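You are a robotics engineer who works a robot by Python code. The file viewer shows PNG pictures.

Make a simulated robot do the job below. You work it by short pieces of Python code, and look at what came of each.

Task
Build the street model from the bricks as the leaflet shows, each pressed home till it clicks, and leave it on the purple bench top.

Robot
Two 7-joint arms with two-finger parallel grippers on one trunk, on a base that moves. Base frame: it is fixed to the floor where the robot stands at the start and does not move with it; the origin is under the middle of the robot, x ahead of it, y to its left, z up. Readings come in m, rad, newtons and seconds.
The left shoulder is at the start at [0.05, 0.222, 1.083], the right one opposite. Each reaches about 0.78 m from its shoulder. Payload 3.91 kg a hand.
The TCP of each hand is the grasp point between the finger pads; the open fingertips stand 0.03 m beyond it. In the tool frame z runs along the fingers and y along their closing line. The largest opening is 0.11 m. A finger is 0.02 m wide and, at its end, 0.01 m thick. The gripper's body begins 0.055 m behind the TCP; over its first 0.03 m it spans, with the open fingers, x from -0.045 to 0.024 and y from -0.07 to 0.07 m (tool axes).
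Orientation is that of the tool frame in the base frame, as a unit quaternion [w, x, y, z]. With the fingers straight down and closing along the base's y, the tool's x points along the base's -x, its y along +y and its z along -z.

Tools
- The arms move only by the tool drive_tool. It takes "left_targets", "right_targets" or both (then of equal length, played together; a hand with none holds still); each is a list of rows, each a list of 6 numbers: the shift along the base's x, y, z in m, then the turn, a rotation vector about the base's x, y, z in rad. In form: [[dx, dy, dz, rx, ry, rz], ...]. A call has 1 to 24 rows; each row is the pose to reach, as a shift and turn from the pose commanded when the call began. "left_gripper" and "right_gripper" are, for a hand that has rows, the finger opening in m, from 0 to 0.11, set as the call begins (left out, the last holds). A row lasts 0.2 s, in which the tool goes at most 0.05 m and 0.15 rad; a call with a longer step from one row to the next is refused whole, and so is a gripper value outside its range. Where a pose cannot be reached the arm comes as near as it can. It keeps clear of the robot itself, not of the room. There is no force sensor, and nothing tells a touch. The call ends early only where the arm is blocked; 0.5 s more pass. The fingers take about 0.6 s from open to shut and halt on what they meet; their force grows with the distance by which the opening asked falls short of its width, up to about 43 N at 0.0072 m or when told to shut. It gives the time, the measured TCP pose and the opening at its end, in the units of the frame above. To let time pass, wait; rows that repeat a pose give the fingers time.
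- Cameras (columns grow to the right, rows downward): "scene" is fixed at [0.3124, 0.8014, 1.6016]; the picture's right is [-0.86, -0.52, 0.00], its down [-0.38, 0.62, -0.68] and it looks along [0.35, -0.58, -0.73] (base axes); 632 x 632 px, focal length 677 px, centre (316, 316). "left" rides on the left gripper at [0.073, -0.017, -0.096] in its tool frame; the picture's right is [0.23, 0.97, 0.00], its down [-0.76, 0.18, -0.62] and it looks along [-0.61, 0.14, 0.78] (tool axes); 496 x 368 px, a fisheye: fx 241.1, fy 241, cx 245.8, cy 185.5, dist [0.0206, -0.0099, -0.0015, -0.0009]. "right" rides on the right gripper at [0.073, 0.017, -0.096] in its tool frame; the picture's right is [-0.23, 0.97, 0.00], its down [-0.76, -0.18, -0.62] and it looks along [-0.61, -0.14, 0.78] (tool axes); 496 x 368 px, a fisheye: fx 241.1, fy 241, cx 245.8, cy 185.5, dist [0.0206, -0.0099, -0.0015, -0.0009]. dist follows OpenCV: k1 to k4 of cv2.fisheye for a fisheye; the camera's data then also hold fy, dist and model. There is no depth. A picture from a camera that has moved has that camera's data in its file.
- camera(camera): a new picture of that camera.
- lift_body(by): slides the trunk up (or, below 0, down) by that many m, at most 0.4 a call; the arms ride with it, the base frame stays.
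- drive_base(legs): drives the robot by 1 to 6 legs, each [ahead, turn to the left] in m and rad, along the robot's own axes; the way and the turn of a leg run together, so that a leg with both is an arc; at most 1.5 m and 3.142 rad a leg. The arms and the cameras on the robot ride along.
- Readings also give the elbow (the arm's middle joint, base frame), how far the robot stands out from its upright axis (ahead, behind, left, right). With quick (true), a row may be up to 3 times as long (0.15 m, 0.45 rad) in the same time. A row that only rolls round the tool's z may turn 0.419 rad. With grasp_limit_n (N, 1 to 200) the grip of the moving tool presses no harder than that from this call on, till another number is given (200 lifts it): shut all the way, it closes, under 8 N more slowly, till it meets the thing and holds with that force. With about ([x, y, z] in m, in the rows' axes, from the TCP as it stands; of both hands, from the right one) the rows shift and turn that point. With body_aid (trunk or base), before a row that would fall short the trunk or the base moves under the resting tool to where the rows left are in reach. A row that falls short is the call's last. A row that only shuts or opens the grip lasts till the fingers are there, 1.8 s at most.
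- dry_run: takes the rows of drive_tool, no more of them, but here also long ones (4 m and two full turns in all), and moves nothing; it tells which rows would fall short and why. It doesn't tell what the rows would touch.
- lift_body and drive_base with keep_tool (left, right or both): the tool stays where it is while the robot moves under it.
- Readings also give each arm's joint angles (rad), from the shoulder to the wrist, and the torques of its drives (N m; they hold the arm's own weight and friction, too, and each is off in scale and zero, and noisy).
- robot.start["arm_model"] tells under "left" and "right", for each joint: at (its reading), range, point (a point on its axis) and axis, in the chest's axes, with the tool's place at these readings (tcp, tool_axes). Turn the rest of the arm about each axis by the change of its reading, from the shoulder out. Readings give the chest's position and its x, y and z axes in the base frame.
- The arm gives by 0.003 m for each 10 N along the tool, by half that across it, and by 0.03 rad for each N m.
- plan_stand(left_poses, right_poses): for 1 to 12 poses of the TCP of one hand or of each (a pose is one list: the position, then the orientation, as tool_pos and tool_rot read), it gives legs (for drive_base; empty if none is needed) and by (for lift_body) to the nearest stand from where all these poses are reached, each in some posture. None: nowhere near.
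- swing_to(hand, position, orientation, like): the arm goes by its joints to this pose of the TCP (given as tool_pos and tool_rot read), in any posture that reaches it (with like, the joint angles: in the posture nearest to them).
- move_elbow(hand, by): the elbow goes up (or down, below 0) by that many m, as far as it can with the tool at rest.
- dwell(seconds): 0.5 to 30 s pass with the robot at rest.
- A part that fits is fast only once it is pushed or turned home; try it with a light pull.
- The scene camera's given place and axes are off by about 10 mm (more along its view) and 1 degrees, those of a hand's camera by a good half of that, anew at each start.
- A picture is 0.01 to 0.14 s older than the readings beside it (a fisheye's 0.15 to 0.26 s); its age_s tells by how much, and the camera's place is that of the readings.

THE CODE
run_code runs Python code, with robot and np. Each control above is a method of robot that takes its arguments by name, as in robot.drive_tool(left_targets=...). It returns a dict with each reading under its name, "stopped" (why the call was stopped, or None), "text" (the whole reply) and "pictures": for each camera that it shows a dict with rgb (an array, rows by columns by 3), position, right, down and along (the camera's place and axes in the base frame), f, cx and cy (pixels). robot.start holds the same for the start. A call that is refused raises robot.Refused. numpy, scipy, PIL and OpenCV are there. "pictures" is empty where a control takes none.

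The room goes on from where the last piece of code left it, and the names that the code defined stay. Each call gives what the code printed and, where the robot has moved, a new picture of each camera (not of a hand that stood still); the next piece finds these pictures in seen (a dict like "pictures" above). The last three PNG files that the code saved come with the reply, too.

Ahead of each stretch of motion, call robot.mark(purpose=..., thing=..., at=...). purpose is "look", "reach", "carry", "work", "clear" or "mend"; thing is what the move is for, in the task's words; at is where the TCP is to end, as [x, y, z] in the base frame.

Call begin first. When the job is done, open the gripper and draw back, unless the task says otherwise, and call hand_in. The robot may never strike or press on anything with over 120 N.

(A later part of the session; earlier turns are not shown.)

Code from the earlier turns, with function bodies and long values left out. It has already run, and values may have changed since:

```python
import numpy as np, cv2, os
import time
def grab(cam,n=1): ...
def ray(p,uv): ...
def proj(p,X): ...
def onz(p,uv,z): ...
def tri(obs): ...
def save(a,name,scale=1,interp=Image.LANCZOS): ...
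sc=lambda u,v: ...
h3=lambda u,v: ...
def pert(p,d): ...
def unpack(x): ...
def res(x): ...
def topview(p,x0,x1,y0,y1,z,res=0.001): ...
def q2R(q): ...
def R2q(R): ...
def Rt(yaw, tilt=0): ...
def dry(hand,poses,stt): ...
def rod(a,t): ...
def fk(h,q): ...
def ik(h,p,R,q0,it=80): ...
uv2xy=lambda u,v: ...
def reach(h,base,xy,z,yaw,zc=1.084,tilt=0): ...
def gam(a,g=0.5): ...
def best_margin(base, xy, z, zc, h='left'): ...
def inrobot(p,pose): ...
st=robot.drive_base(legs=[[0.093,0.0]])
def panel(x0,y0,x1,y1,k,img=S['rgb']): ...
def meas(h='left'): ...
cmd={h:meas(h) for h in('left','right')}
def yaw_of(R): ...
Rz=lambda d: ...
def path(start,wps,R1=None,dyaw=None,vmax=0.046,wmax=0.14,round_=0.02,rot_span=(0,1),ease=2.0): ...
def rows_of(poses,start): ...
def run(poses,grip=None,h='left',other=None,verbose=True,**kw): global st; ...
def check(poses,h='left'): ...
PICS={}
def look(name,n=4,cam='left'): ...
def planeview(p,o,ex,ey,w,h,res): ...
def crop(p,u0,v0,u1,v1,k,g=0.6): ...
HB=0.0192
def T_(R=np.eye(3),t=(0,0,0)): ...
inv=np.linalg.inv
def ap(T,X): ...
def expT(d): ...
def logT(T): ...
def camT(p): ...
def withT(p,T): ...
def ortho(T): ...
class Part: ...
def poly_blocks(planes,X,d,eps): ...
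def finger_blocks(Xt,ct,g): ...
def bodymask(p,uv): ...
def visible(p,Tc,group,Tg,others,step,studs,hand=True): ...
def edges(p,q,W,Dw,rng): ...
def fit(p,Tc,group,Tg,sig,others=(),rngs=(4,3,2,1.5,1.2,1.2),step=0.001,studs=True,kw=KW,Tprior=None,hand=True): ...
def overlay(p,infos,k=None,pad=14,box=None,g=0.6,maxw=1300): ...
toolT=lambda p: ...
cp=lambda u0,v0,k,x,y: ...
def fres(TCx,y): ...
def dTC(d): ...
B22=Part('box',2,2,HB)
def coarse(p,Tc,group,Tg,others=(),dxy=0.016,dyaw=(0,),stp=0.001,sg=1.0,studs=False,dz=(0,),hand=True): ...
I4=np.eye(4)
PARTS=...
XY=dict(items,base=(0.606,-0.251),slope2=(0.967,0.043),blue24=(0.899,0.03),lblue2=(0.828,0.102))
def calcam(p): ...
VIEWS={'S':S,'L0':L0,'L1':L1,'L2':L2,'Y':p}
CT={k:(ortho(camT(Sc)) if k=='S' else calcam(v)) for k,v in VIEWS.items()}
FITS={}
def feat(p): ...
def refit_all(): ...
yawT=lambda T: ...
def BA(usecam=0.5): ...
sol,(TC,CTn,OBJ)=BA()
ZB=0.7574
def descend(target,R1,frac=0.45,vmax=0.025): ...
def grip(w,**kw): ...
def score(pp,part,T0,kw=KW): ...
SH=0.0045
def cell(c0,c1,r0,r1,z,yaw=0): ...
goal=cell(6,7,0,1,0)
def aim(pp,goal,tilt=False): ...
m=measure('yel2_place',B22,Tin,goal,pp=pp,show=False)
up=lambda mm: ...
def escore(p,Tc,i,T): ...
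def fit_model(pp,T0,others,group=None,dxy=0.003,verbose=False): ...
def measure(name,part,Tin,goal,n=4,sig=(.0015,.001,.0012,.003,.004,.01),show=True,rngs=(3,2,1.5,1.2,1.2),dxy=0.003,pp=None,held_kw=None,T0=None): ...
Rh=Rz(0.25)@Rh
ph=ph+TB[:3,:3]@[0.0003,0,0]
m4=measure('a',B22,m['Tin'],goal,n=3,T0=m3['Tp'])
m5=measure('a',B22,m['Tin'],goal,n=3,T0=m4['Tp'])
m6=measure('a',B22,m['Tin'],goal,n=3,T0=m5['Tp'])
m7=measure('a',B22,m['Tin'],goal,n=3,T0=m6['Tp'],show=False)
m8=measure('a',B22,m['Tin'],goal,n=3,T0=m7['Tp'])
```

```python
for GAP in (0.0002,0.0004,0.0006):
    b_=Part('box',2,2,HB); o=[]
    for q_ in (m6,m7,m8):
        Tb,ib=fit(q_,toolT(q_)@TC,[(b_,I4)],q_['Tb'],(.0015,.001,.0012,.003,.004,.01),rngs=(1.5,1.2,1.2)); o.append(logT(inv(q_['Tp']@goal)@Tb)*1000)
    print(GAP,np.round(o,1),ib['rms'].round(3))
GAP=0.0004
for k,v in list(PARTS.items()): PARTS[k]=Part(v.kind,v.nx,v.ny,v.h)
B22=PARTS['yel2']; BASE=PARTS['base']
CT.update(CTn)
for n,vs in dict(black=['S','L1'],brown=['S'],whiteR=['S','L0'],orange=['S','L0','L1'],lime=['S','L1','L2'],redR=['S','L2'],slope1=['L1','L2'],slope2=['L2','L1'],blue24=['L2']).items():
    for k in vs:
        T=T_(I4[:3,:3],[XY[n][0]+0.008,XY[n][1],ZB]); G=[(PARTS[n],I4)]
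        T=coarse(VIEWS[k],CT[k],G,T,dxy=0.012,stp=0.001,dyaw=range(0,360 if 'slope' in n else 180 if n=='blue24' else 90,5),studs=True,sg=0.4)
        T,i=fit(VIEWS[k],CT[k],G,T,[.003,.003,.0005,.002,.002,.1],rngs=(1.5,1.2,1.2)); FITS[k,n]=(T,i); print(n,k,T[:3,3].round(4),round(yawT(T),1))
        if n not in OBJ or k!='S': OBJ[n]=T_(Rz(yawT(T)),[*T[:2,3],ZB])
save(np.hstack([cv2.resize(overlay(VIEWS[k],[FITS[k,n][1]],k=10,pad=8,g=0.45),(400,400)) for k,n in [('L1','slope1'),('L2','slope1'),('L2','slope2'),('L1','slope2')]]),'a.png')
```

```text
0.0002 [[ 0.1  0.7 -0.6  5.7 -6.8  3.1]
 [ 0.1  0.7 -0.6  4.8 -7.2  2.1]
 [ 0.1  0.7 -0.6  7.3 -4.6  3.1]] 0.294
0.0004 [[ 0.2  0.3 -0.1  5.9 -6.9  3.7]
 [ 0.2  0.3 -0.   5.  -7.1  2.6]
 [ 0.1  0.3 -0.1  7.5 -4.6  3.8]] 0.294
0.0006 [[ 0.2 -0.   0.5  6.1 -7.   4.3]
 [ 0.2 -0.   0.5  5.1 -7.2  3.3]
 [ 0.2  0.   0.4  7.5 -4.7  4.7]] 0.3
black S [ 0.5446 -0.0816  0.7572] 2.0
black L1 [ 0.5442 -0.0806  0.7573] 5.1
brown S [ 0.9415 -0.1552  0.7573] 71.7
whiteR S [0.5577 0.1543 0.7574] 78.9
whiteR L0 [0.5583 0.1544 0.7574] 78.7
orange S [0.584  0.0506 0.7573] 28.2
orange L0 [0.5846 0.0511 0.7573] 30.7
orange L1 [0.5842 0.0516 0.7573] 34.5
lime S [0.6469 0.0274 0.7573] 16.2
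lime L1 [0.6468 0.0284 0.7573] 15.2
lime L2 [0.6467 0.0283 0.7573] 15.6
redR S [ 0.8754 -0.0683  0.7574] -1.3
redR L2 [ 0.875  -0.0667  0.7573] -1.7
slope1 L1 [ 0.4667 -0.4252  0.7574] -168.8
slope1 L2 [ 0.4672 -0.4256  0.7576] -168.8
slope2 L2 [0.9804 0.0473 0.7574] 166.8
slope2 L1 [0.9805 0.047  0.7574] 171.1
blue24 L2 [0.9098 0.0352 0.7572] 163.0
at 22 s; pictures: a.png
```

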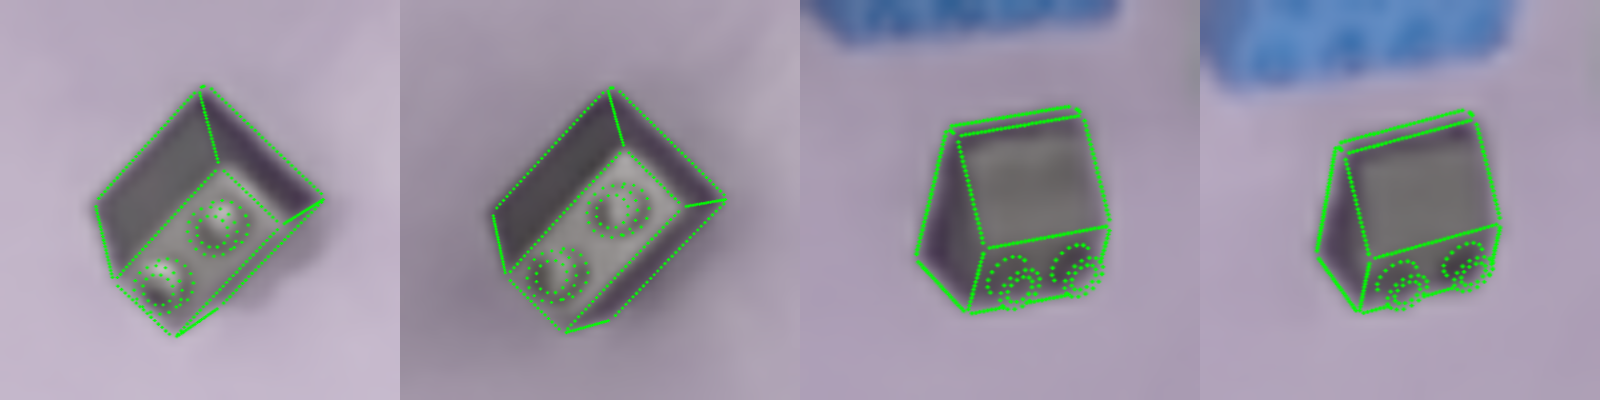

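```python
from scipy.spatial import cKDTree
PARTS['green22']=Part('box',2,2,HB); OBJ['green22']=T_(Rz(0),[0.96,0.112,ZB])
LOOSE=set(OBJ)-{'base','yel2'}
BUILT=[(BASE,I4),(B22,goal)]; BNAMES=['base','yel2']
TB=T_(Rz(yawT(m8['Tp'])),[*m8['Tp'][:2,3],0.7588]); ZB=0.758
BIAS=np.array([-0.0003,-0.00015,0])
def boxpts(lo,hi,s_=0.004):
    g=[np.linspace(a,b,max(2,int(np.ceil((b-a)/s_))+1)) for a,b in zip(lo,hi)]
    P_=np.stack(np.meshgrid(*g,indexing='ij'),-1).reshape(-1,3)
    return P_[(np.isclose(P_,lo)|np.isclose(P_,hi)).any(1)]
def partpts(pt,s_=0.003):
    P_=boxpts([-pt.a,-pt.b,0],[pt.a,pt.b,pt.h+(SH if len(pt.studs) else 0)],s_)
    return P_
LEAF_V=0.300
def leafpts():
    o=[]
    for v in np.arange(LEAF_V,0.735,0.005):
        for f in np.linspace(0,1,60): o.append([*uv2xy(0.668+f*0.15,v),ZB+f*0.263])
        if v>LEAF_V+0.07:
            for f in np.linspace(0,1,40): o.append([*uv2xy(0.86-f*0.042,v),ZB+f*0.263])
        for f in np.linspace(0,1,30): o.append([*uv2xy(0.668+f*0.19,v),ZB+0.002])
    return np.array(o)
def handpts(g):
    o=[]
    for sg in(-1,1):
        for (y1,z0,z1,xw) in [(0.010,0.008,0.03,0.010),(0.018,-0.03,0.008,0.013),(0.026,-0.055,-0.03,0.015)]:
            b=boxpts([-xw,g/2,z0],[xw,g/2+y1,z1],0.003); b[:,1]*=sg; o.append(b)
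    o+=[boxpts([-0.045,-0.07,-0.085],[0.024,0.07,-0.055],0.006),boxpts([-0.05,-0.07,-0.135],[0.05,0.07,-0.085],0.008),boxpts([0.04,-0.04,-0.135],[0.095,0.01,-0.078],0.008),boxpts([-0.042,-0.042,-0.23],[0.042,0.042,-0.135],0.01)]
    return np.vstack(o)
def clearance(poses,g,held=None,skip=()):
    obs={n:ap(OBJ[n],partpts(PARTS[n])) for n in LOOSE if n not in skip}
    obs.update({'on:'+n:ap(TB@T,partpts(pt)) for n,(pt,T) in zip(BNAMES,BUILT) if n not in skip}); obs['leaflet']=leafpts()
    rp,rR=meas('right'); obs['right hand']=ap(T_(rR,rp),handpts(0.11))
    nm=np.concatenate([[k]*len(v) for k,v in obs.items()]); tree=cKDTree(np.vstack(list(obs.values())))
    Hp=handpts(g)
    if held: Hp=np.vstack([Hp,ap(held[1],boxpts([-held[0].a,-held[0].b,0],[held[0].a,held[0].b,held[0].h],0.003))])
    out=[]; prev=cmd['left']
    for k,(p_,R_) in enumerate(poses):
        best=(0.05,'')
        for f in (0.5,1):
            T=T_(R_,prev[0]*(1-f)+p_*f); d,i=tree.query(ap(T,Hp),distance_upper_bound=0.05); j=d.argmin()
            if d[j]<best[0]: best=(d[j],nm[i[j]])
        prev=(p_,R_)
        if best[0]<0.02: out.append('%d:%s %.0f'%(k,best[1],best[0]*1000))
    return ', '.join(out)
def topof(n): return PARTS[n].h+(SH if len(PARTS[n].studs) else 0)
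def plan_to(Tt,rise,zsafe,dyaw=None,via=(),vert=0.02,**kw):
    pc,Rc=cmd['left']; t=Tt[:3,3]; d=t-pc; L_=np.hypot(d[0],d[1]); e=np.r_[d[:2]/L_,0]; k=min(0.04,L_/4)
    wps=[pc+[0,0,rise]]
    if zsafe>pc[2]+rise: wps.append(np.r_[(pc+e*k)[:2],zsafe])
    wps+=[np.array(v) for v in via]
    if zsafe>t[2]+vert: wps.append(np.r_[(t-e*k)[:2],zsafe])
    wps+=[t+[0,0,vert],t]
    Ls=np.linalg.norm(np.diff(np.array([pc]+wps),axis=0),axis=1).sum()
    return path(cmd['left'],wps,R1=Tt[:3,:3],dyaw=dyaw,rot_span=(min(0.45,rise*0.9/Ls),max(0.55,1-vert*0.6/Ls)),round_=0.008,**kw)
def grasp_pose(n,yaw,tip,off=(0,0),tilt=0,T=None):
    """tool pose with the fingertips' middle 'tip' above the part's base; off: in the part's own axes"""
    T=OBJ[n] if T is None else T; y=yawT(T); y=y+np.round((yaw-y)/90)*90; R=Rt(y,tilt)
    c_=ap(T,np.array([off[0],off[1],0.0])); c_[2]=ZB+tip
    return T_(R,c_-R[:,2]*0.03)
def see_part(n,pp,dxy=0.006,dyaw=(-6,-3,0,3,6),studs=True):
    Tc=toolT(pp)@TC; G=[(PARTS[n],I4)]; T=T_(Rz(yawT(OBJ[n])),[*OBJ[n][:2,3],ZB])
    T=coarse(pp,Tc,G,T,dxy=dxy,dyaw=dyaw,studs=studs,sg=0.5,stp=0.00075)
    T,i=fit(pp,Tc,G,T,[.005,.005,.0015,.003,.003,.1],rngs=(2,1.5,1.2,1.2))
    print(n,T[:3,3].round(4),'yaw %.1f rms %.2f'%(yawT(T),i['rms']),'moved mm',((T[:3,3]-OBJ[n][:3,3])*1000).round(1)); OBJ[n]=T; pp['fit']=(T,i); return T,i
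def F(a): return [float(round(x,4)) for x in a]
Tg=grasp_pose('yel1',123,0.008); Th=T_(t=[0,0,0.03])@Tg
robot.mark(purpose='clear',thing='yellow 2x2 brick',at=F(ph))
run([up(0)]); grip(0.052)
ps=plan_to(Th,0.025,ZB+0.03+0.05,vert=0.008); print(len(ps),check(ps),clearance(ps,0.052))
robot.mark(purpose='reach',thing='yellow 2x2 brick',at=F(Tg[:3,3]))
run(ps)
pp=look('yel1_pick',3); T,i=see_part('yel1',pp); save(overlay(pp,[i]),'a.png')
```

```text
t 22.0 n 1 pos [ 0.6733 -0.2806  0.8018] err mm [ 0.9 -0.7  0.4] rot mrad [-1.5 -1.3 -0.2] grip 0.0305 q [ 1.52  0.76 -1.81  1.85 -1.69  1.32  0.04] elbow [0.7143, -0.0039, 1.0634]
t 22.5 n 1 pos [ 0.6733 -0.2806  0.802 ] err mm [ 0.9 -0.7  0.6] rot mrad [-1.5 -1.3 -0.2] grip 0.0515 q [ 1.52  0.76 -1.81  1.85 -1.68  1.32  0.04] elbow [0.7143, -0.0039, 1.0634]
8 every row is in reach 0:on:yel2 9, 1:on:yel2 12, 7:yel1 18
t 24.5 n 8 pos [ 0.6283 -0.0518  0.8267] err mm [-0.  -0.7  0.7] rot mrad [ 1.   1.8 -1.4] grip 0.0515 q [ 1.51  1.66 -1.83  2.48 -1.82  1.38  0.53] elbow [0.5949, 0.2286, 1.0763]
yel1 [ 0.6276 -0.0496  0.7563] yaw 33.3 rms 0.29 moved mm [-0.7  1.5 -1.1]
at 25 s; pictures: scene, left, a.png
```

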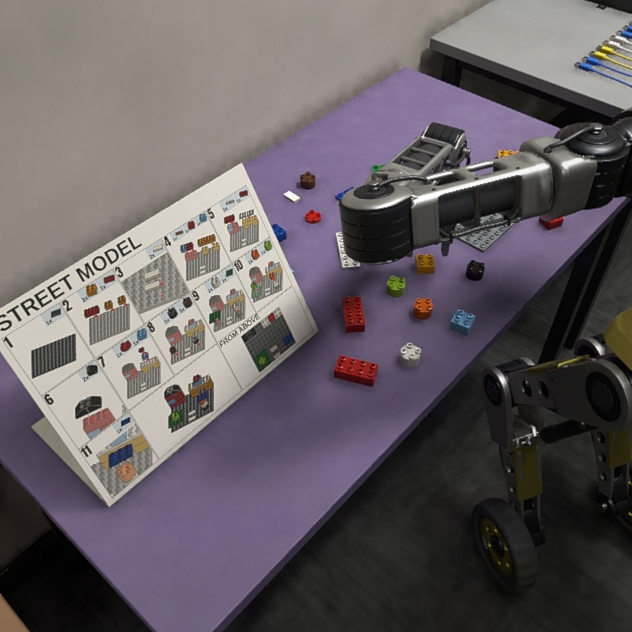

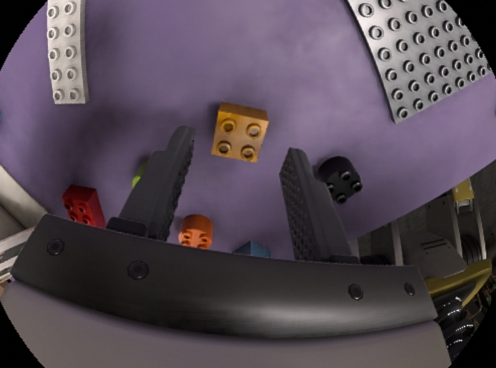

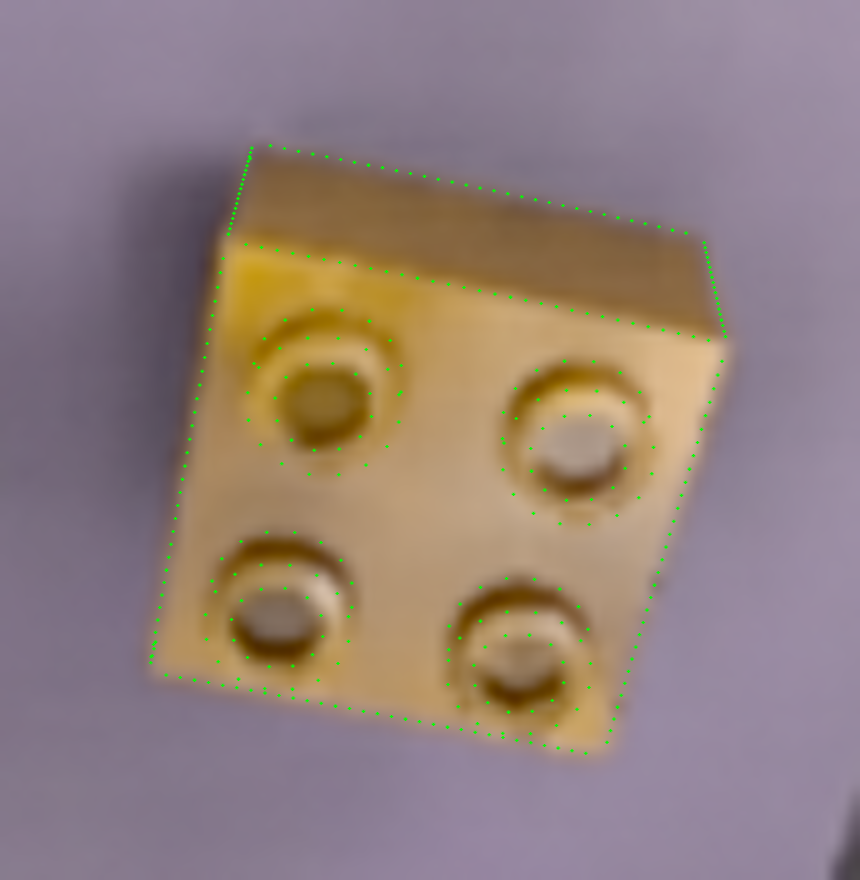

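```python
def take(n,yaw,tip,off=(0,0),tilt=0,close=0.0,**kw):
    Tg=grasp_pose(n,yaw,tip,off,tilt)
    run(descend(Tg[:3,3],Tg[:3,:3]))
    pa=look(n+'_open',2); Ta,ia=fit(pa,toolT(pa)@TC,[(PARTS[n],I4)],coarse(pa,toolT(pa)@TC,[(PARTS[n],I4)],OBJ[n],dxy=0.003,stp=0.0005,studs=True,sg=0.5),[.003,.003,.002,.003,.003,.03],rngs=(2,1.5,1.2,1.2)); pa['fit']=(Ta,ia)
    grip(close,**kw); LOOSE.discard(n)
    Ti=inv(toolT(pa))@Ta; ideal=inv(Tg)@T_(OBJ[n][:3,:3],[*OBJ[n][:2,3],ZB])
    print('open: in tool',(Ti[:3,3]*1000).round(1),'ideal',(ideal[:3,3]*1000).round(1),'z',Ta[2,3].round(4),'rms %.2f'%ia['rms'])
    T0=T_(Ti[:3,:3] if PARTS[n].kind=='round' else ideal[:3,:3],[Ti[0,3] if PARTS[n].kind!='round' else Ti[0,3],ideal[1,3],Ti[2,3]])
    pb=look(n+'_shut',2); Tb,ib=fit(pb,toolT(pb)@TC,[(PARTS[n],I4)],toolT(pb)@T0,[.001,.001,.001,.004,.004,.03 if PARTS[n].kind=='round' else .01],rngs=(3,2,1.5,1.2,1.2)); pb['fit']=(Tb,ib)
    Tin=inv(toolT(pb))@Tb; print('shut: in tool',(Tin[:3,3]*1000).round(1),'d',(logT(inv(T0)@Tin)*1000).round(1),'rms %.2f'%ib['rms'])
    save(np.hstack([overlay(q_,[q_['fit'][1]],box=(180,80,305,215),k=6) for q_ in(pa,pb)]),'grasp.png')
    return Tin
def goal_for(goal,Tin,yaw,sym=90):
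    """the turn of the part (by its symmetry) that gives a tool yaw nearest to the wish"""
    c_=[goal@T_(Rz(a)) for a in range(0,360,sym)]
    return min(c_,key=lambda g:abs((yaw_of((TB@g@inv(Tin))[:3,:3])-yaw+180)%360-180))
def hover_pose(goal,Tin,dz=0.0078,side=(0,0)):
    T=TB@T_(t=[side[0],side[1],dz])@goal@inv(Tin); return T
def level(Tin,tilt=0):
    """drop the fit's small tilt: the part stood flat on the bench when gripped"""
    R=Rt(0,tilt); W=R@Tin[:3,:3]; return T_(R.T@Rz(np.degrees(np.arctan2(W[1,0],W[0,0]))),Tin[:3,3])
n_='yel1'; Tin=level(take(n_,123,0.008))
goal=goal_for(cell(10,11,0,1,0),Tin,79); Th=hover_pose(goal,Tin)
ps=plan_to(Th,0.025,ZB+0.038+0.048,vert=0.025); print(len(ps),check(ps),clearance(ps,0.031,(PARTS[n_],Tin)))
robot.mark(purpose='carry',thing='yellow 2x2 brick',at=F(Th[:3,3]-[0,0,0.0078]))
run(ps)
m=measure('a',PARTS[n_],Tin,goal)
```

```text
t 25.4 n 2 pos [ 0.6277 -0.0483  0.7944] err mm [ 0.1  0.6 -0.9] rot mrad [5.6 6.1 3.9] grip 0.0515 q [ 1.43  1.63 -1.89  2.44 -1.92  1.28  0.56] elbow [0.6055, 0.2231, 1.076]
t 26.3 n 1 pos [ 0.6277 -0.0482  0.7945] err mm [ 0.1  0.7 -0.8] rot mrad [-1.8  1.   6.6] grip 0.0305 q [ 1.43  1.64 -1.89  2.45 -1.93  1.27  0.56] elbow [0.601, 0.2252, 1.0749]
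open: in tool [ 2.   1.1 36.5] ideal [ 0. -0. 38.] z 0.7579 rms 0.28
shut: in tool [ 1.9  0.2 35.8] d [-0.2  0.1  0.6  5.  -0.7 -5.3] rms 0.31
10 every row is in reach 6:on:yel2 19, 7:on:yel2 17, 8:on:base 19, 9:on:base 3
t 28.8 n 10 pos [ 0.6621 -0.3423  0.8085] err mm [ 0.7 -0.6 -0.3] rot mrad [ 0.  -0.   1.3] grip 0.0305 q [ 1.52  0.55 -1.78  1.66 -1.64  1.34  0.05] elbow [0.7112, -0.068, 1.0688]
held: d [ 0.  -0.4  0.5  3.7 -1.  -0.9] rms 0.35 | plate [ 0.6135 -0.2529  0.7582] [  0.05   0.1  -10.73] rms 0.40 
  brick rel goal mm/mrad [ 0.3 -1.1  8.7  2.9 -2.7 -3.1]
at 29 s; pictures: scene, left, grasp.png, a.png
```

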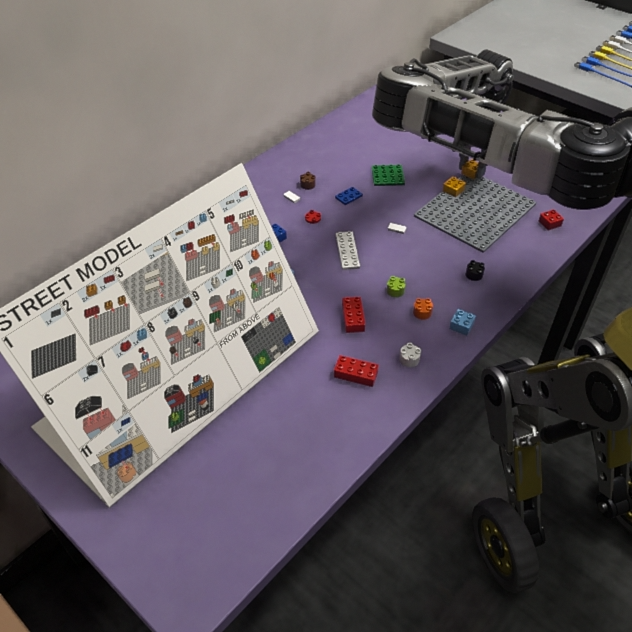

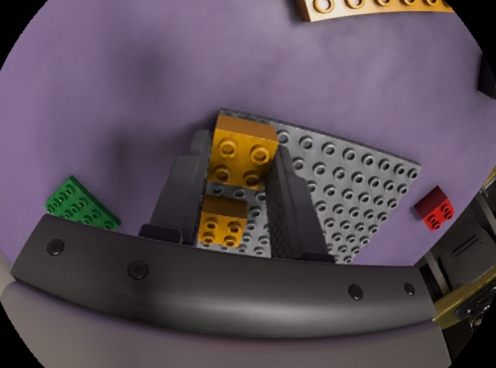

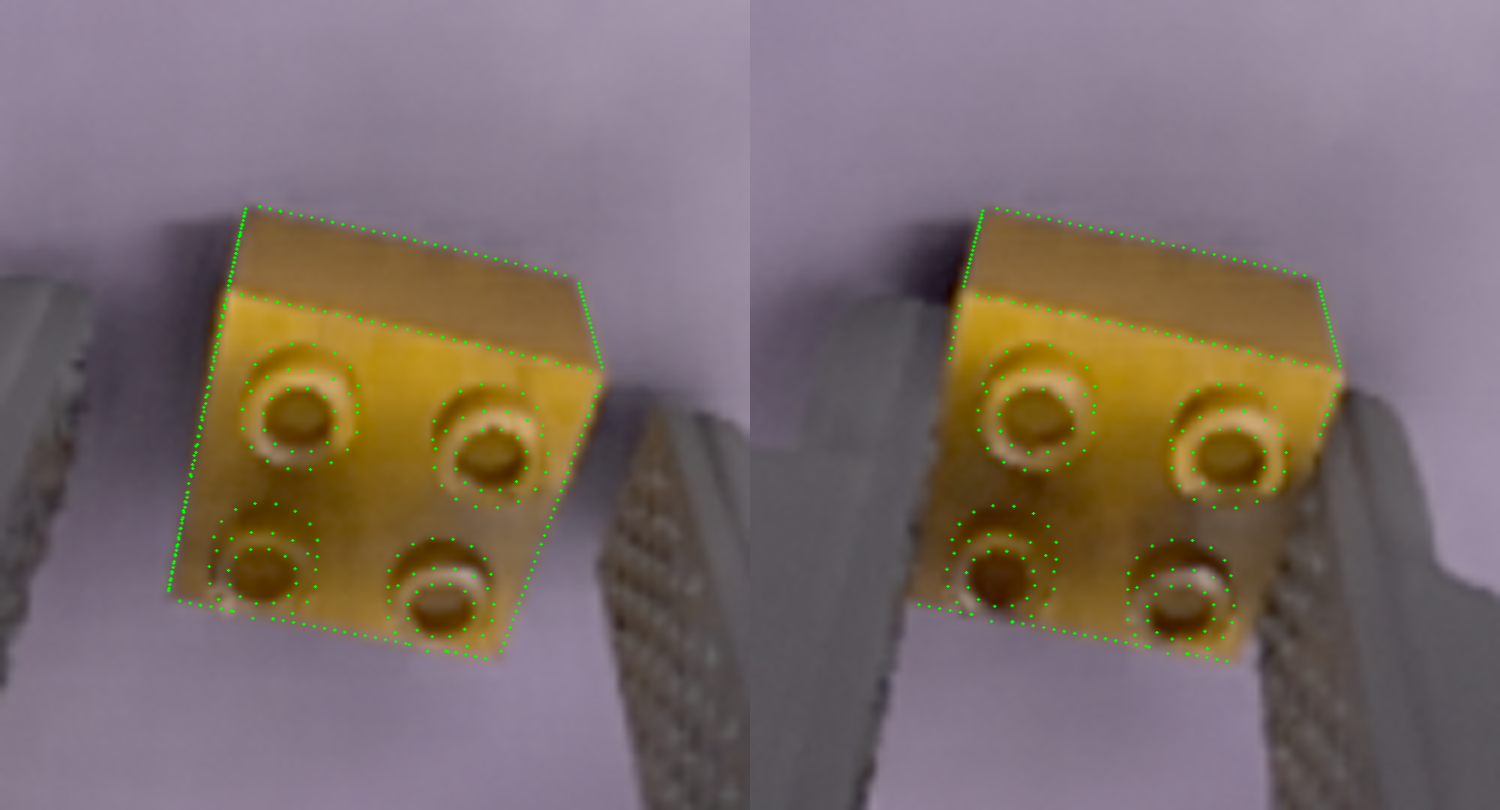

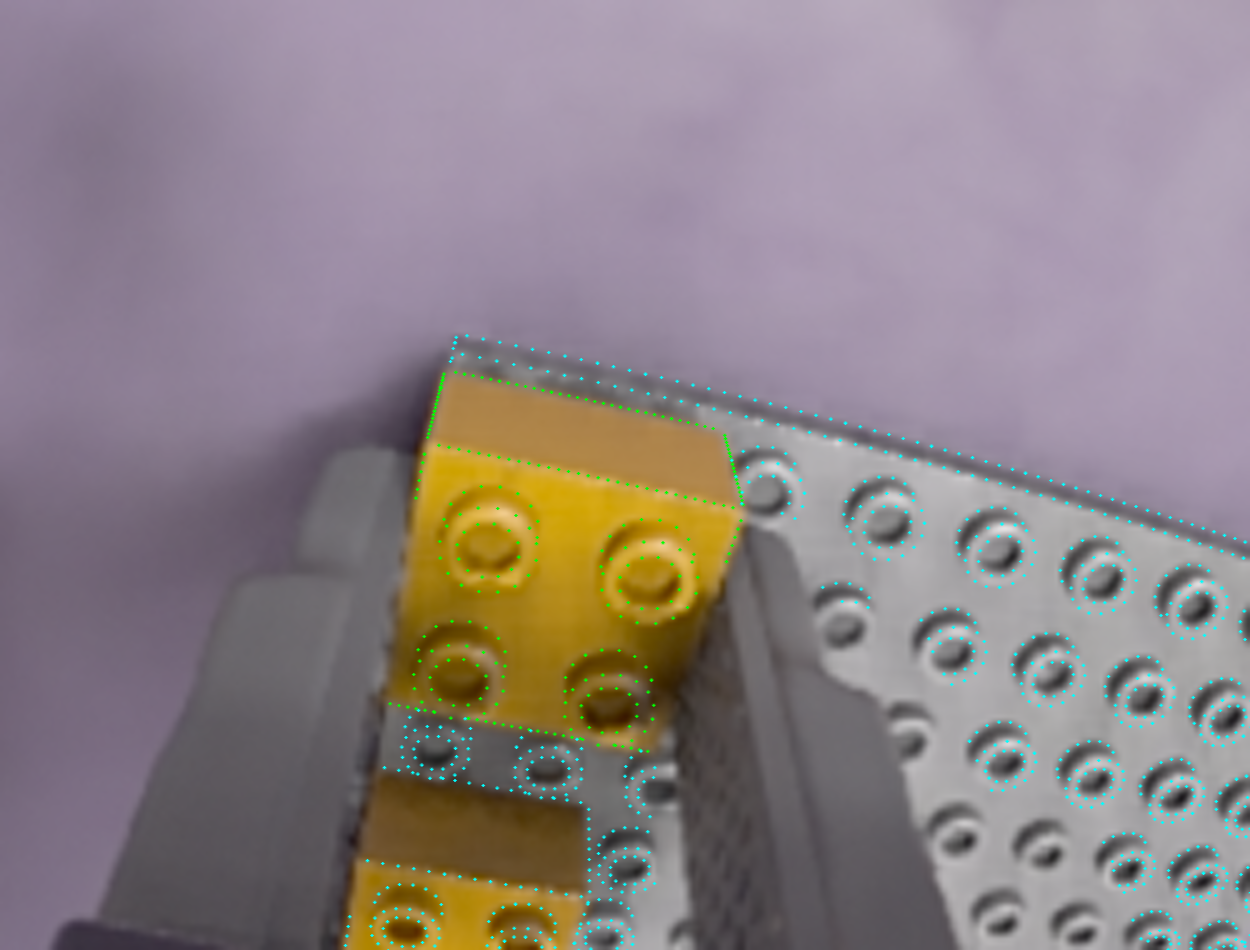

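```python
def aim(pp,goal,bias=None):
    global ph,Rh
    bias=BIAS if bias is None else bias
    Tm=toolT(pp); Tg=pp['Tp']@goal; Tb=pp['Tb']; b=Tb[:3,3]-Tm[:3,:3]@bias
    dy=(yawT(Tg@inv(Tb))+180)%360-180+0.15; dR=Rz(dy); pn=Tg[:3,3]+dR@(Tm[:3,3]-b); pc,Rc=cmd['left']
    ph,Rh=pc+(pn-Tm[:3,3]),dR@Rc
    e=pp['Tp'][:3,:3].T@(b-Tg[:3,3])*1000; print('  off (plate axes) mm',e.round(2),'yaw corr %.2f'%dy); return e,dy
up=lambda mm:(ph+[0,0,mm/1000],Rh)
aim(m,goal)
robot.mark(purpose='work',thing='yellow 2x2 brick',at=F(ph))
run([up(7),up(5.4)])
m1=measure('a',PARTS[n_],Tin,goal,T0=m['Tp'],show=False); ph0=ph.copy(); aim(m1,goal); print((ph-ph0)*1000)
```

```text
off (plate axes) mm [ 0.14 -1.36  8.71] yaw corr 0.33
t 29.5 n 2 pos [ 0.6616 -0.3405  0.8068] err mm [ 0.1 -0.2  1.3] rot mrad [1.5 1.3 2.7] grip 0.0305 q [ 1.52  0.55 -1.78  1.67 -1.64  1.34  0.06] elbow [0.7079, -0.0624, 1.064]
held: d [ 0.1 -0.3  0.5  4.  -1.4 -0.9] rms 0.35 | plate [ 0.6125 -0.2521  0.7596] [  0.18   0.22 -10.64] rms 0.41 
  brick rel goal mm/mrad [ 0.4  0.1  5.9  2.1 -3.6  2.6]
  off (plate axes) mm [ 0.29 -0.23  5.89] yaw corr 0.00
[-0.26072837  0.30639441 -0.48547745]
at 30 s; pictures: scene
```

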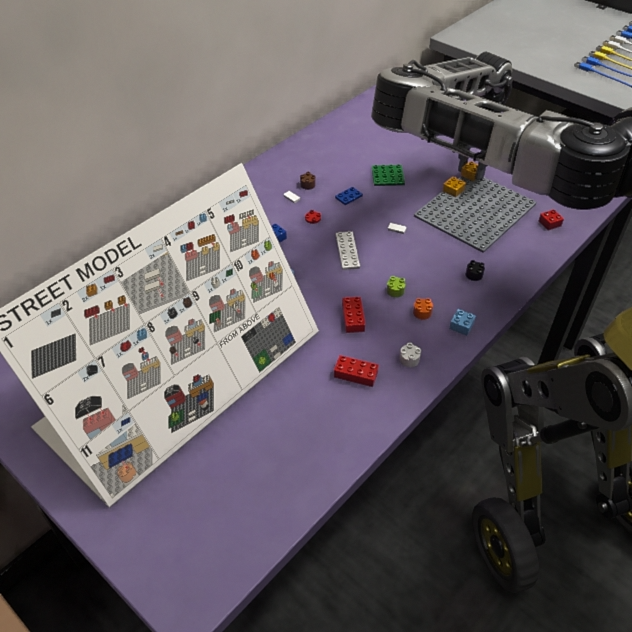

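```python
def press(depth=11):
    seq=[4.5,3,1,-2,-5.5]; z=-5.5
    while z-4>-depth: z-=4; seq.append(z)
    run([up(a) for a in seq+[-depth]]); print('  torques',st['left_joint torques'])
press(11)
m2=measure('a',PARTS[n_],Tin,goal,T0=m1['Tp'],n=3)
```

```text
t 31.1 n 7 pos [ 0.6615 -0.3408  0.801 ] err mm [ 0.3 -0.8 12.4] rot mrad [-3.1 -2.6  2.7] grip 0.0305 q [ 1.5   0.55 -1.78  1.66 -1.65  1.33  0.06] elbow [0.7071, -0.065, 1.0619]
  torques [4.11, -0.15, -0.73, 0.04, -0.5, -0.8, -0.05]
held: d [ 0.1 -0.4  0.5  2.2 -1.7 -1.8] rms 0.34 | plate [ 0.613  -0.2528  0.7598] [  0.16   0.08 -10.61] rms 0.41 
  brick rel goal mm/mrad [-0.1  0.1 -0.2 -3.  -6.2  1.1]
at 31 s; pictures: scene, left, a.png
```

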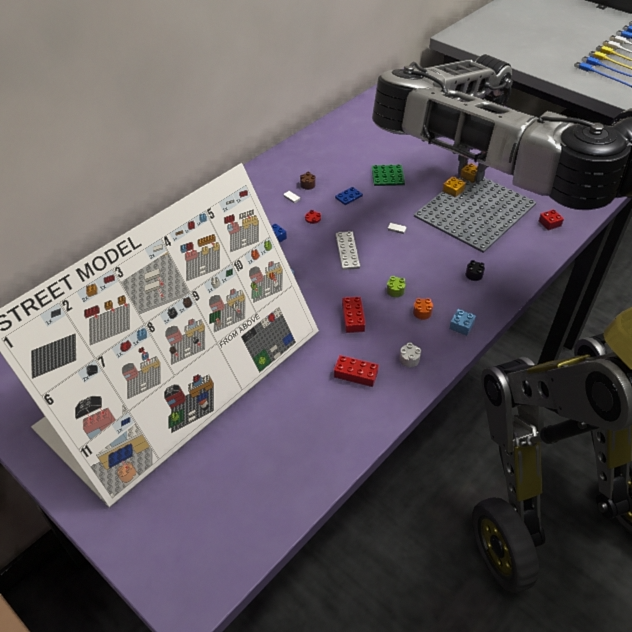

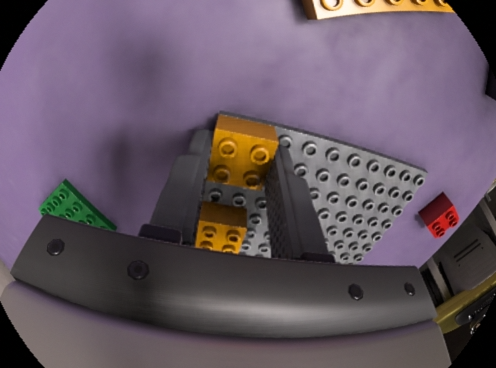

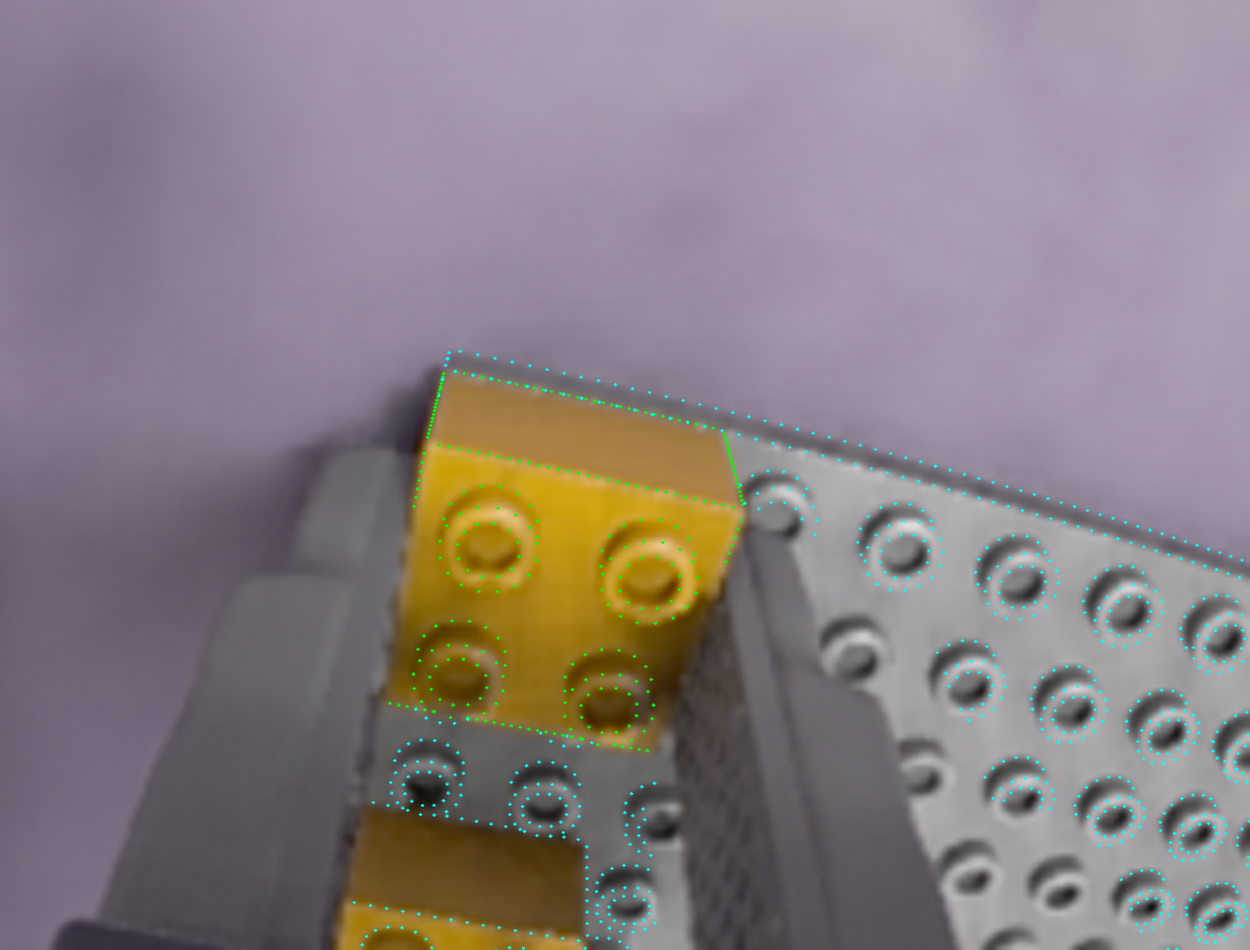

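```python
BIAS=np.array([-0.0002,-0.00005,0])
def pull_check(n,Tin,goal,mprev,h=2.5):
    run([up(-5),up(-0.5),up(h)])
    mm=measure('pull',PARTS[n],Tin,goal,T0=T_(t=[0,0,0.001])@mprev['Tp'],n=2,show=False)
    d=(mm['rel'][2,3]-mprev['rel'][2,3])*1000; print('  gap change in the pull %.2f mm'%d); return d<0.5,mm
def release(n,goal,mm,label,g):
    global TB
    robot.mark(purpose='clear',thing=label,at=F(ph))
    run([up(0.2)]); grip(g); BUILT.append((PARTS[n],goal)); BNAMES.append(n)
    TB=T_(Rz(yawT(mm['Tp'])),[*mm['Tp'][:2,3],TB[2,3]])
def goto_part(n,label,yaw,tip,g,rise,zsafe,off=(0,0),tilt=0,dyaw=None,via=(),hov=None,go=True,other=None,**kw):
    Tg=grasp_pose(n,yaw,tip,off,tilt); hov=hov or max(topof(n)+0.011-tip,0.015); Th=T_(t=[0,0,hov])@Tg
    ps=plan_to(Th,rise,zsafe,vert=0.01,dyaw=dyaw,via=via); c1=check(ps+[(Tg[:3,3],Tg[:3,:3])]); print(len(ps),c1,'|',clearance(ps+[(Tg[:3,3],Tg[:3,:3])],g))
    if not go or not c1.startswith('every'): return None
    robot.mark(purpose='reach',thing=label,at=F(Tg[:3,3]))
    run(ps,grip=g if abs(g-st['left_grip_width'])>0.0035 else None,other=other)
    pp=look(n+'_pick',3); T,i=see_part(n,pp,**kw); save(overlay(pp,[i]),'a.png'); return pp
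ok,m3=pull_check(n_,Tin,goal,m2)
if ok:
    release(n_,goal,m3,'yellow 2x2 brick',0.052)
    goto_part('red24b','red 2x4 brick',125,0.009,0.052,0.027,ZB+0.03+0.05)
```

```text
t 32.1 n 3 pos [ 0.6617 -0.3405  0.8015] err mm [ 0.5 -0.5 -0.6] rot mrad [-1.5 -1.3  2.7] grip 0.0305 q [ 1.51  0.55 -1.78  1.67 -1.65  1.33  0.06] elbow [0.7111, -0.0662, 1.0613]
held: d [ 0.1 -0.4  0.5  2.6 -1.6 -2. ] rms 0.35 | plate [ 0.6131 -0.2525  0.7602] [  0.14   0.07 -10.58] rms 0.41 
  brick rel goal mm/mrad [-0.1  0.1 -0.2 -1.1 -4.3  0.5]
  gap change in the pull 0.00 mm
t 32.5 n 1 pos [ 0.662  -0.3404  0.801 ] err mm [ 0.8 -0.4  1.2] rot mrad [ 1.3 -1.5  1.1] grip 0.0305 q [ 1.51  0.55 -1.78  1.67 -1.65  1.33  0.06] elbow [0.7054, -0.0658, 1.0606]
t 33.1 n 1 pos [ 0.663  -0.3397  0.8017] err mm [1.8 0.3 1.9] rot mrad [ 1.3 -1.5  1.1] grip 0.0516 q [ 1.51  0.55 -1.78  1.66 -1.65  1.33  0.06] elbow [0.7054, -0.0658, 1.0606]
13 every row is in reach | 0:on:yel1 9, 1:on:yel1 13, 2:on:yel2 19, 12:red24b 16, 13:red24b 10
t 36.1 n 13 pos [0.6788 0.1218 0.8216] err mm [ 0.4 -0.6 -1.1] rot mrad [2.7 0.9 2. ] grip 0.0516 q [ 1.58  2.2  -1.85  2.2  -1.74  1.37 -0.24] elbow [0.4536, 0.2852, 1.0745]
red24b [0.6779 0.1242 0.7567] yaw 35.8 rms 0.30 moved mm [-0.5  1.8 -0.7]
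at 36 s; pictures: scene, left, a.png
```

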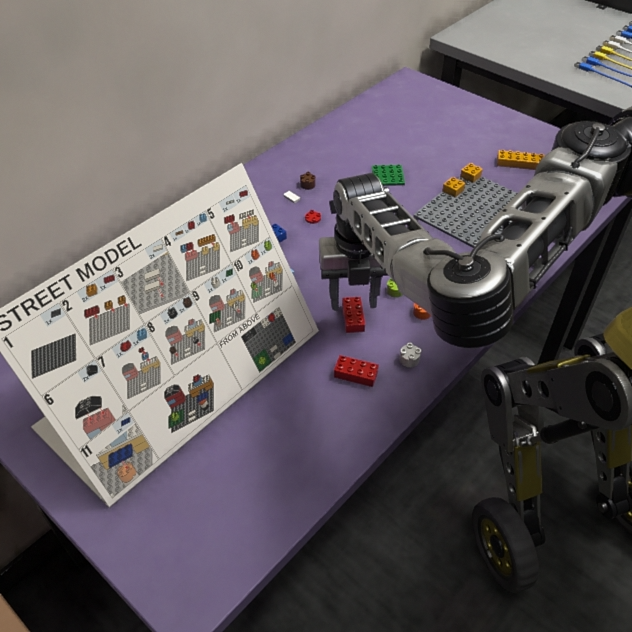

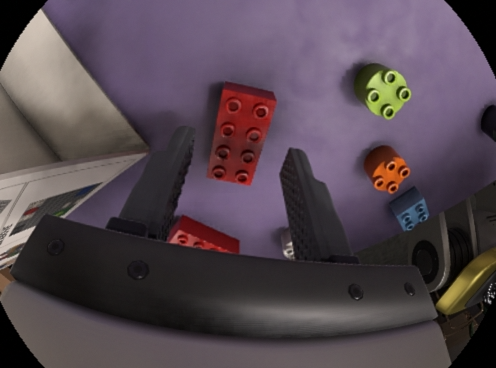

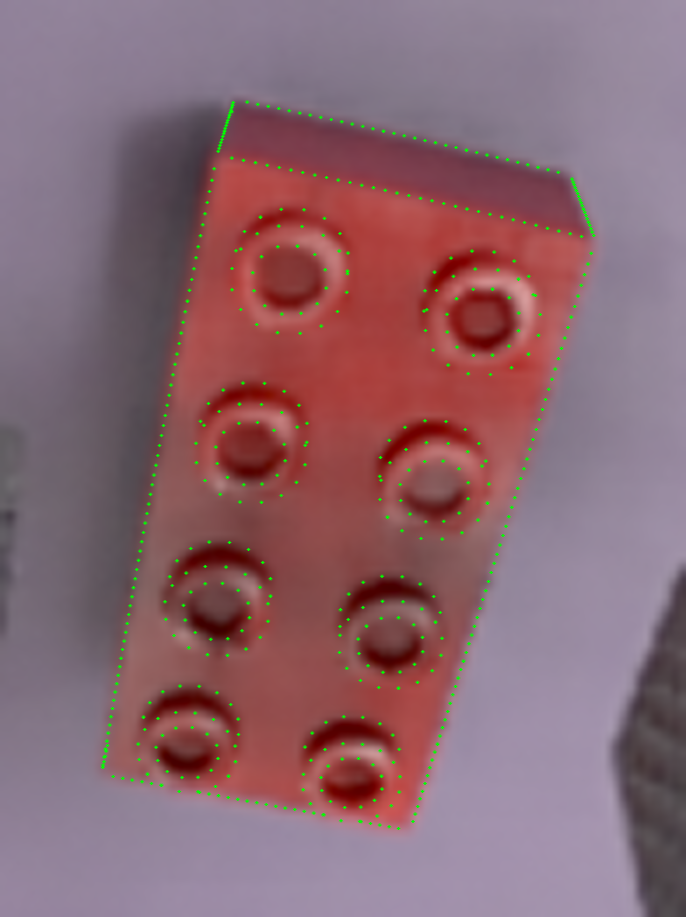

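```python
def carry(n,label,goal,Tin,rise,zsafe,dyaw=None,via=(),side=(0,0),dz=0.0078,vert=0.025,go=True,**kw):
    Th=hover_pose(goal,Tin,dz,side); ps=plan_to(Th,rise,zsafe,vert=vert,dyaw=dyaw,via=via)
    c1=check(ps); print(len(ps),c1,'yaw %.0f |'%yaw_of(Th[:3,:3]),clearance(ps,st['left_grip_width'],(PARTS[n],Tin)))
    if not go or not c1.startswith('every'): return None
    robot.mark(purpose='carry',thing=label,at=F(hover_pose(goal,Tin,0)[:3,3]))
    run(ps); mm=measure('a',PARTS[n],Tin,goal,**kw); aim(mm,goal); return mm
def refine(n,label,goal,Tin,mm,z=5.5,**kw):
    robot.mark(purpose='work',thing=label,at=F(ph))
    z0=(cmd['left'][0][2]-ph[2])*1000
    run([up(z+(z0-z)*0.5),up(z)]); m1=measure('a',PARTS[n],Tin,goal,T0=mm['Tp'],**kw); e,dy=aim(m1,goal); return m1,e,dy
n_='red24b'; Tin=level(take(n_,125,0.009))
goal=goal_for(cell(0,3,0,1,0),Tin,79,180)
m=carry(n_,'red 2x4 brick',goal,Tin,0.028,ZB+0.039+0.042)
m1,e,dy=refine(n_,'red 2x4 brick',goal,Tin,m)
```

```text
t 36.9 n 2 pos [0.6768 0.1258 0.7979] err mm [-0.7  1.  -0.2] rot mrad [-0.9 -1.8  3.5] grip 0.0516 q [ 1.57  2.18 -1.94  2.17 -1.78  1.27 -0.24] elbow [0.4584, 0.2879, 1.0774]
t 37.4 n 1 pos [0.6765 0.1258 0.7981] err mm [-1.  1.  0.] rot mrad [-0.1 -4.5  3.5] grip 0.0301 q [ 1.57  2.18 -1.93  2.17 -1.78  1.27 -0.24] elbow [0.4584, 0.2879, 1.0774]
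open: in tool [ 1.5  1.3 43.7] ideal [ 0. -0. 39.] z 0.7542 rms 0.35
shut: in tool [ 1.9  0.1 38.7] d [-0.1 -0.4  5.   3.9  1.6 -4.1] rms 0.30
10 every row is in reach yaw 80 | 2:lime 19, 3:lime 19, 8:on:base 20, 9:on:base 3
t 39.9 n 10 pos [ 0.6874 -0.2008  0.811 ] err mm [-0.9 -1.3 -0.7] rot mrad [ 3.8 -4.6  0.8] grip 0.0301 q [ 1.52  1.04 -1.81  2.03 -1.72  1.34 -0.06] elbow [0.6988, 0.0799, 1.0716]
held: d [ 0.1 -0.3  0.2  3.4 -1.7  1.1] rms 0.31 | plate [ 0.6128 -0.2539  0.758 ] [  0.05   0.02 -10.49] rms 0.38 
  brick rel goal mm/mrad [-0.2 -0.2  8.   7.2 -5.9  0.2]
  off (plate axes) mm [-0.24 -0.41  8.04] yaw corr 0.14
t 40.7 n 2 pos [ 0.6883 -0.1994  0.8087] err mm [-0.3 -0.3 -0.5] rot mrad [ 3.8 -4.6 -1.6] grip 0.0301 q [ 1.52  1.04 -1.81  2.03 -1.73  1.33 -0.06] elbow [0.6978, 0.0789, 1.0702]
held: d [ 0.1 -0.2  0.2  4.3 -0.9  0.9] rms 0.31 | plate [ 0.6125 -0.2526  0.7581] [  0.17   0.1  -10.58] rms 0.38 
  brick rel goal mm/mrad [ 0.8  0.3  5.6  6.  -6.5  1.6]
  off (plate axes) mm [0.76 0.08 5.58] yaw corr 0.06
at 41 s; pictures: scene, left, grasp.png, a.png
```

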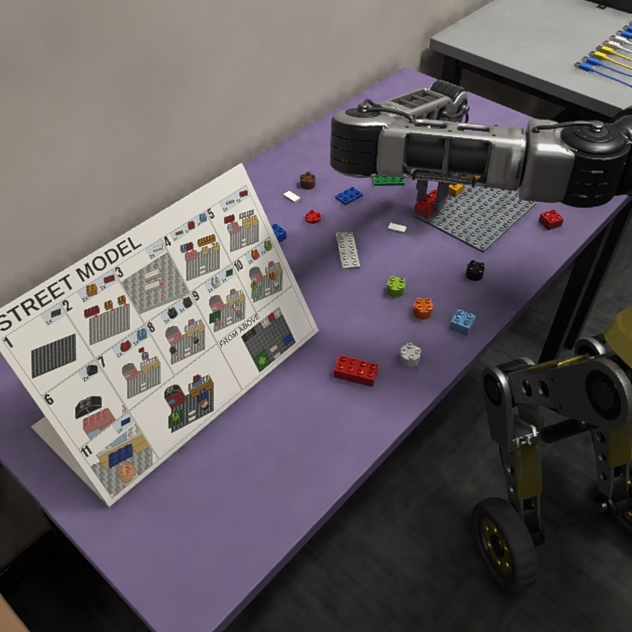

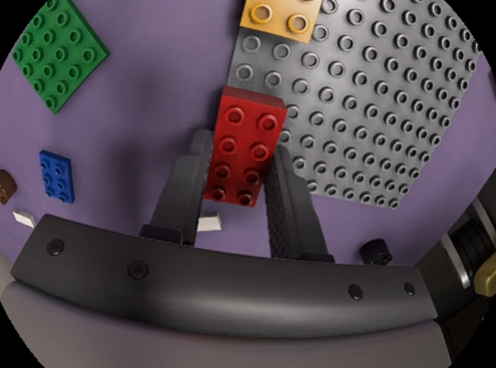

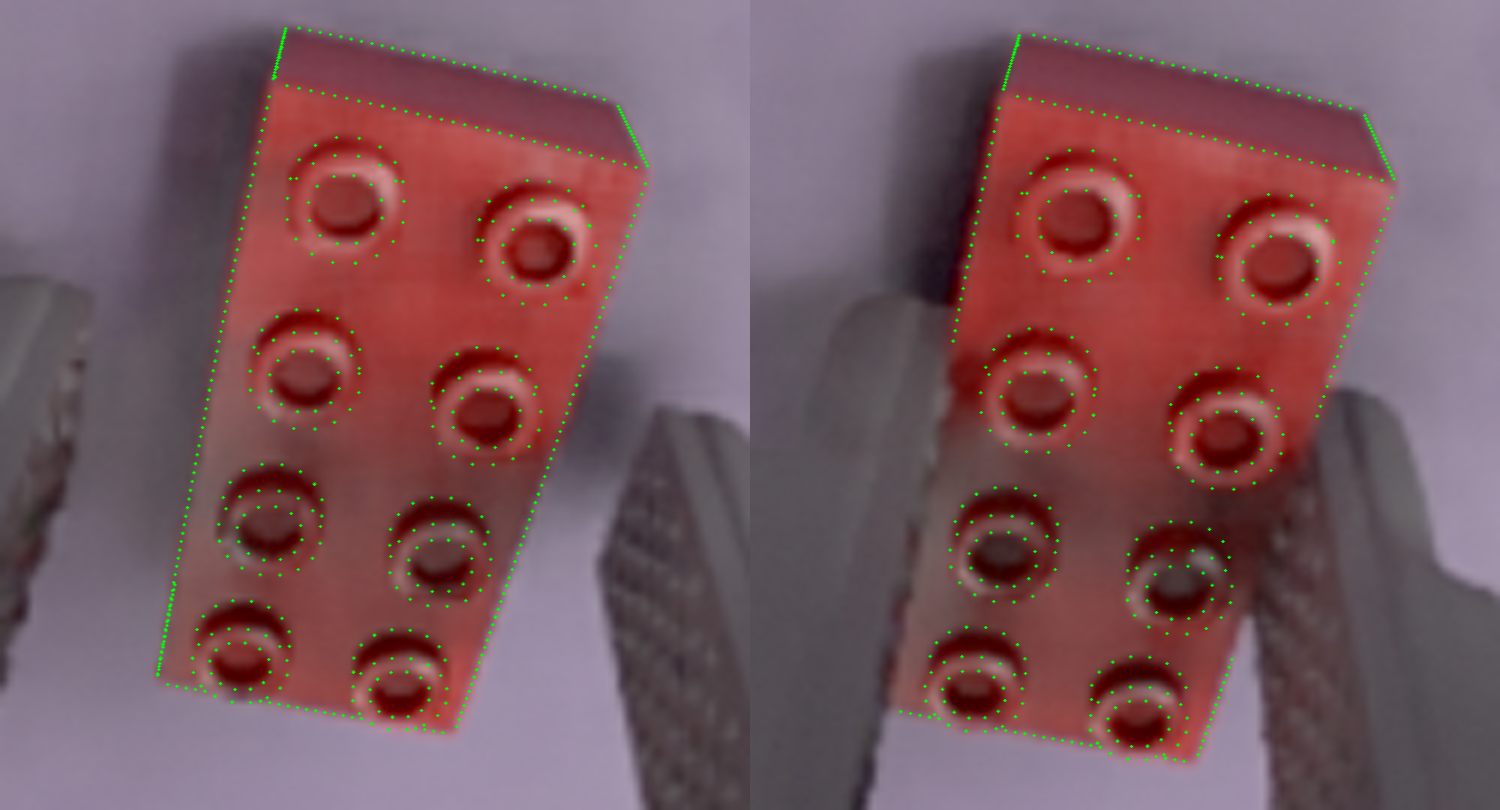

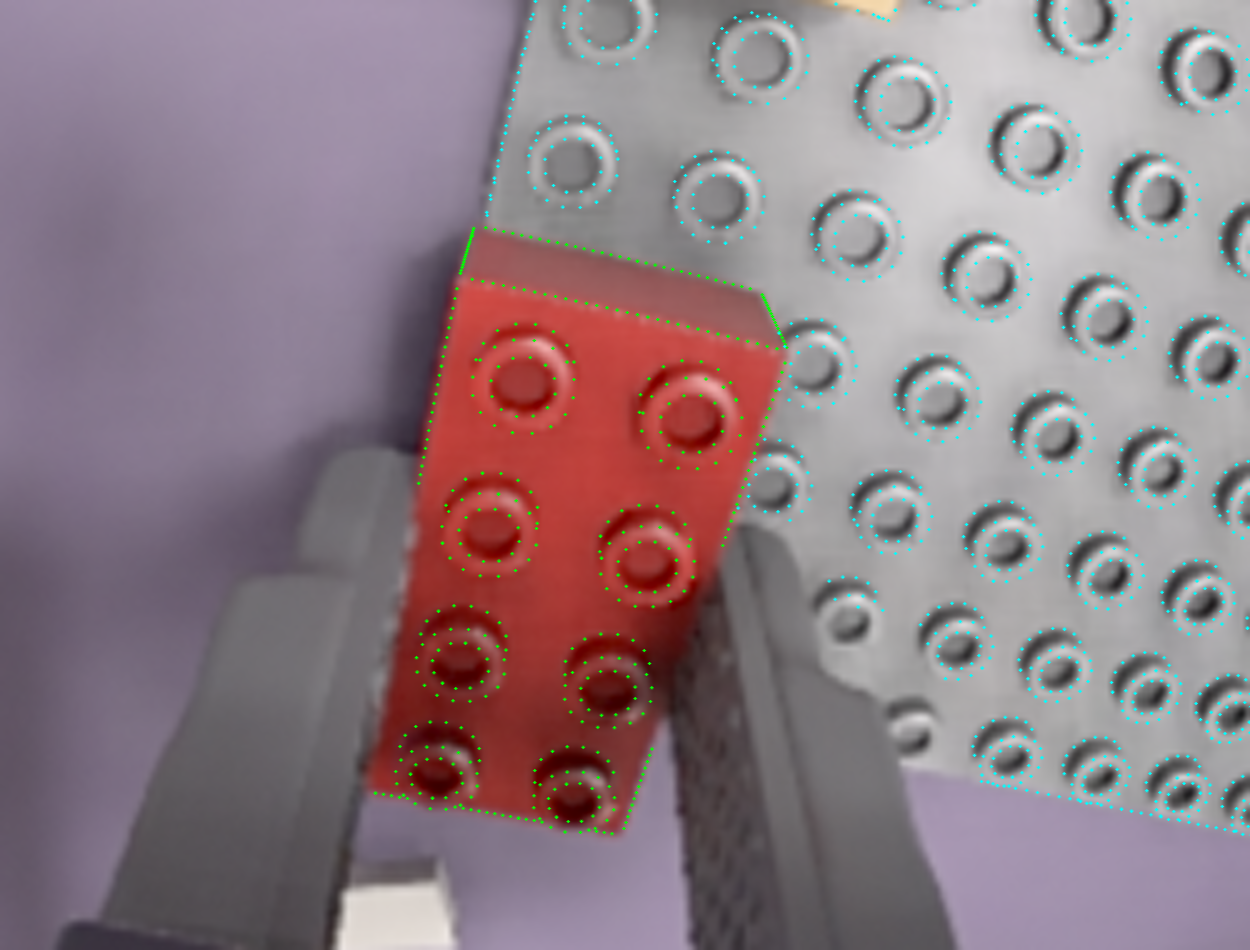

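```python
for k in range(3):
    r=robot.camera(camera='left'); q_=r['pictures']['left']; print(r['text'][:200],r.get('t'),q_['age_s'],np.abs(q_['rgb']-m1['rgb']).mean())
    time.sleep(0.5)
mm=measure('a',PARTS[n_],Tin,goal,T0=m1['Tp'],show=False)
print([ (k,PICS[k]['age_s']) for k in PICS])
```

```text
taken None 0.2 1.151369
taken None 0.2 1.8446562
taken None 0.2 1.0422168
held: d [ 0.1 -0.2  0.2  4.3 -1.1  1.1] rms 0.31 | plate [ 0.6125 -0.2526  0.7581] [  0.17   0.11 -10.58] rms 0.38 
  brick rel goal mm/mrad [ 0.8  0.3  5.6  6.  -6.8  1.8]
[('yel2_pick', 0.208), ('yel2_open', 0.212), ('yel2_shut', 0.199), ('yel2_place', 0.199), ('a', 0.2), ('yel1_pick', 0.22), ('yel1_open', 0.207), ('yel1_shut', 0.194), ('pull', 0.217), ('red24b_pick', 0.199), ('red24b_open', 0.219), ('red24b_shut', 0.204)]
at 41 s; pictures: none, as the robot has not moved
```

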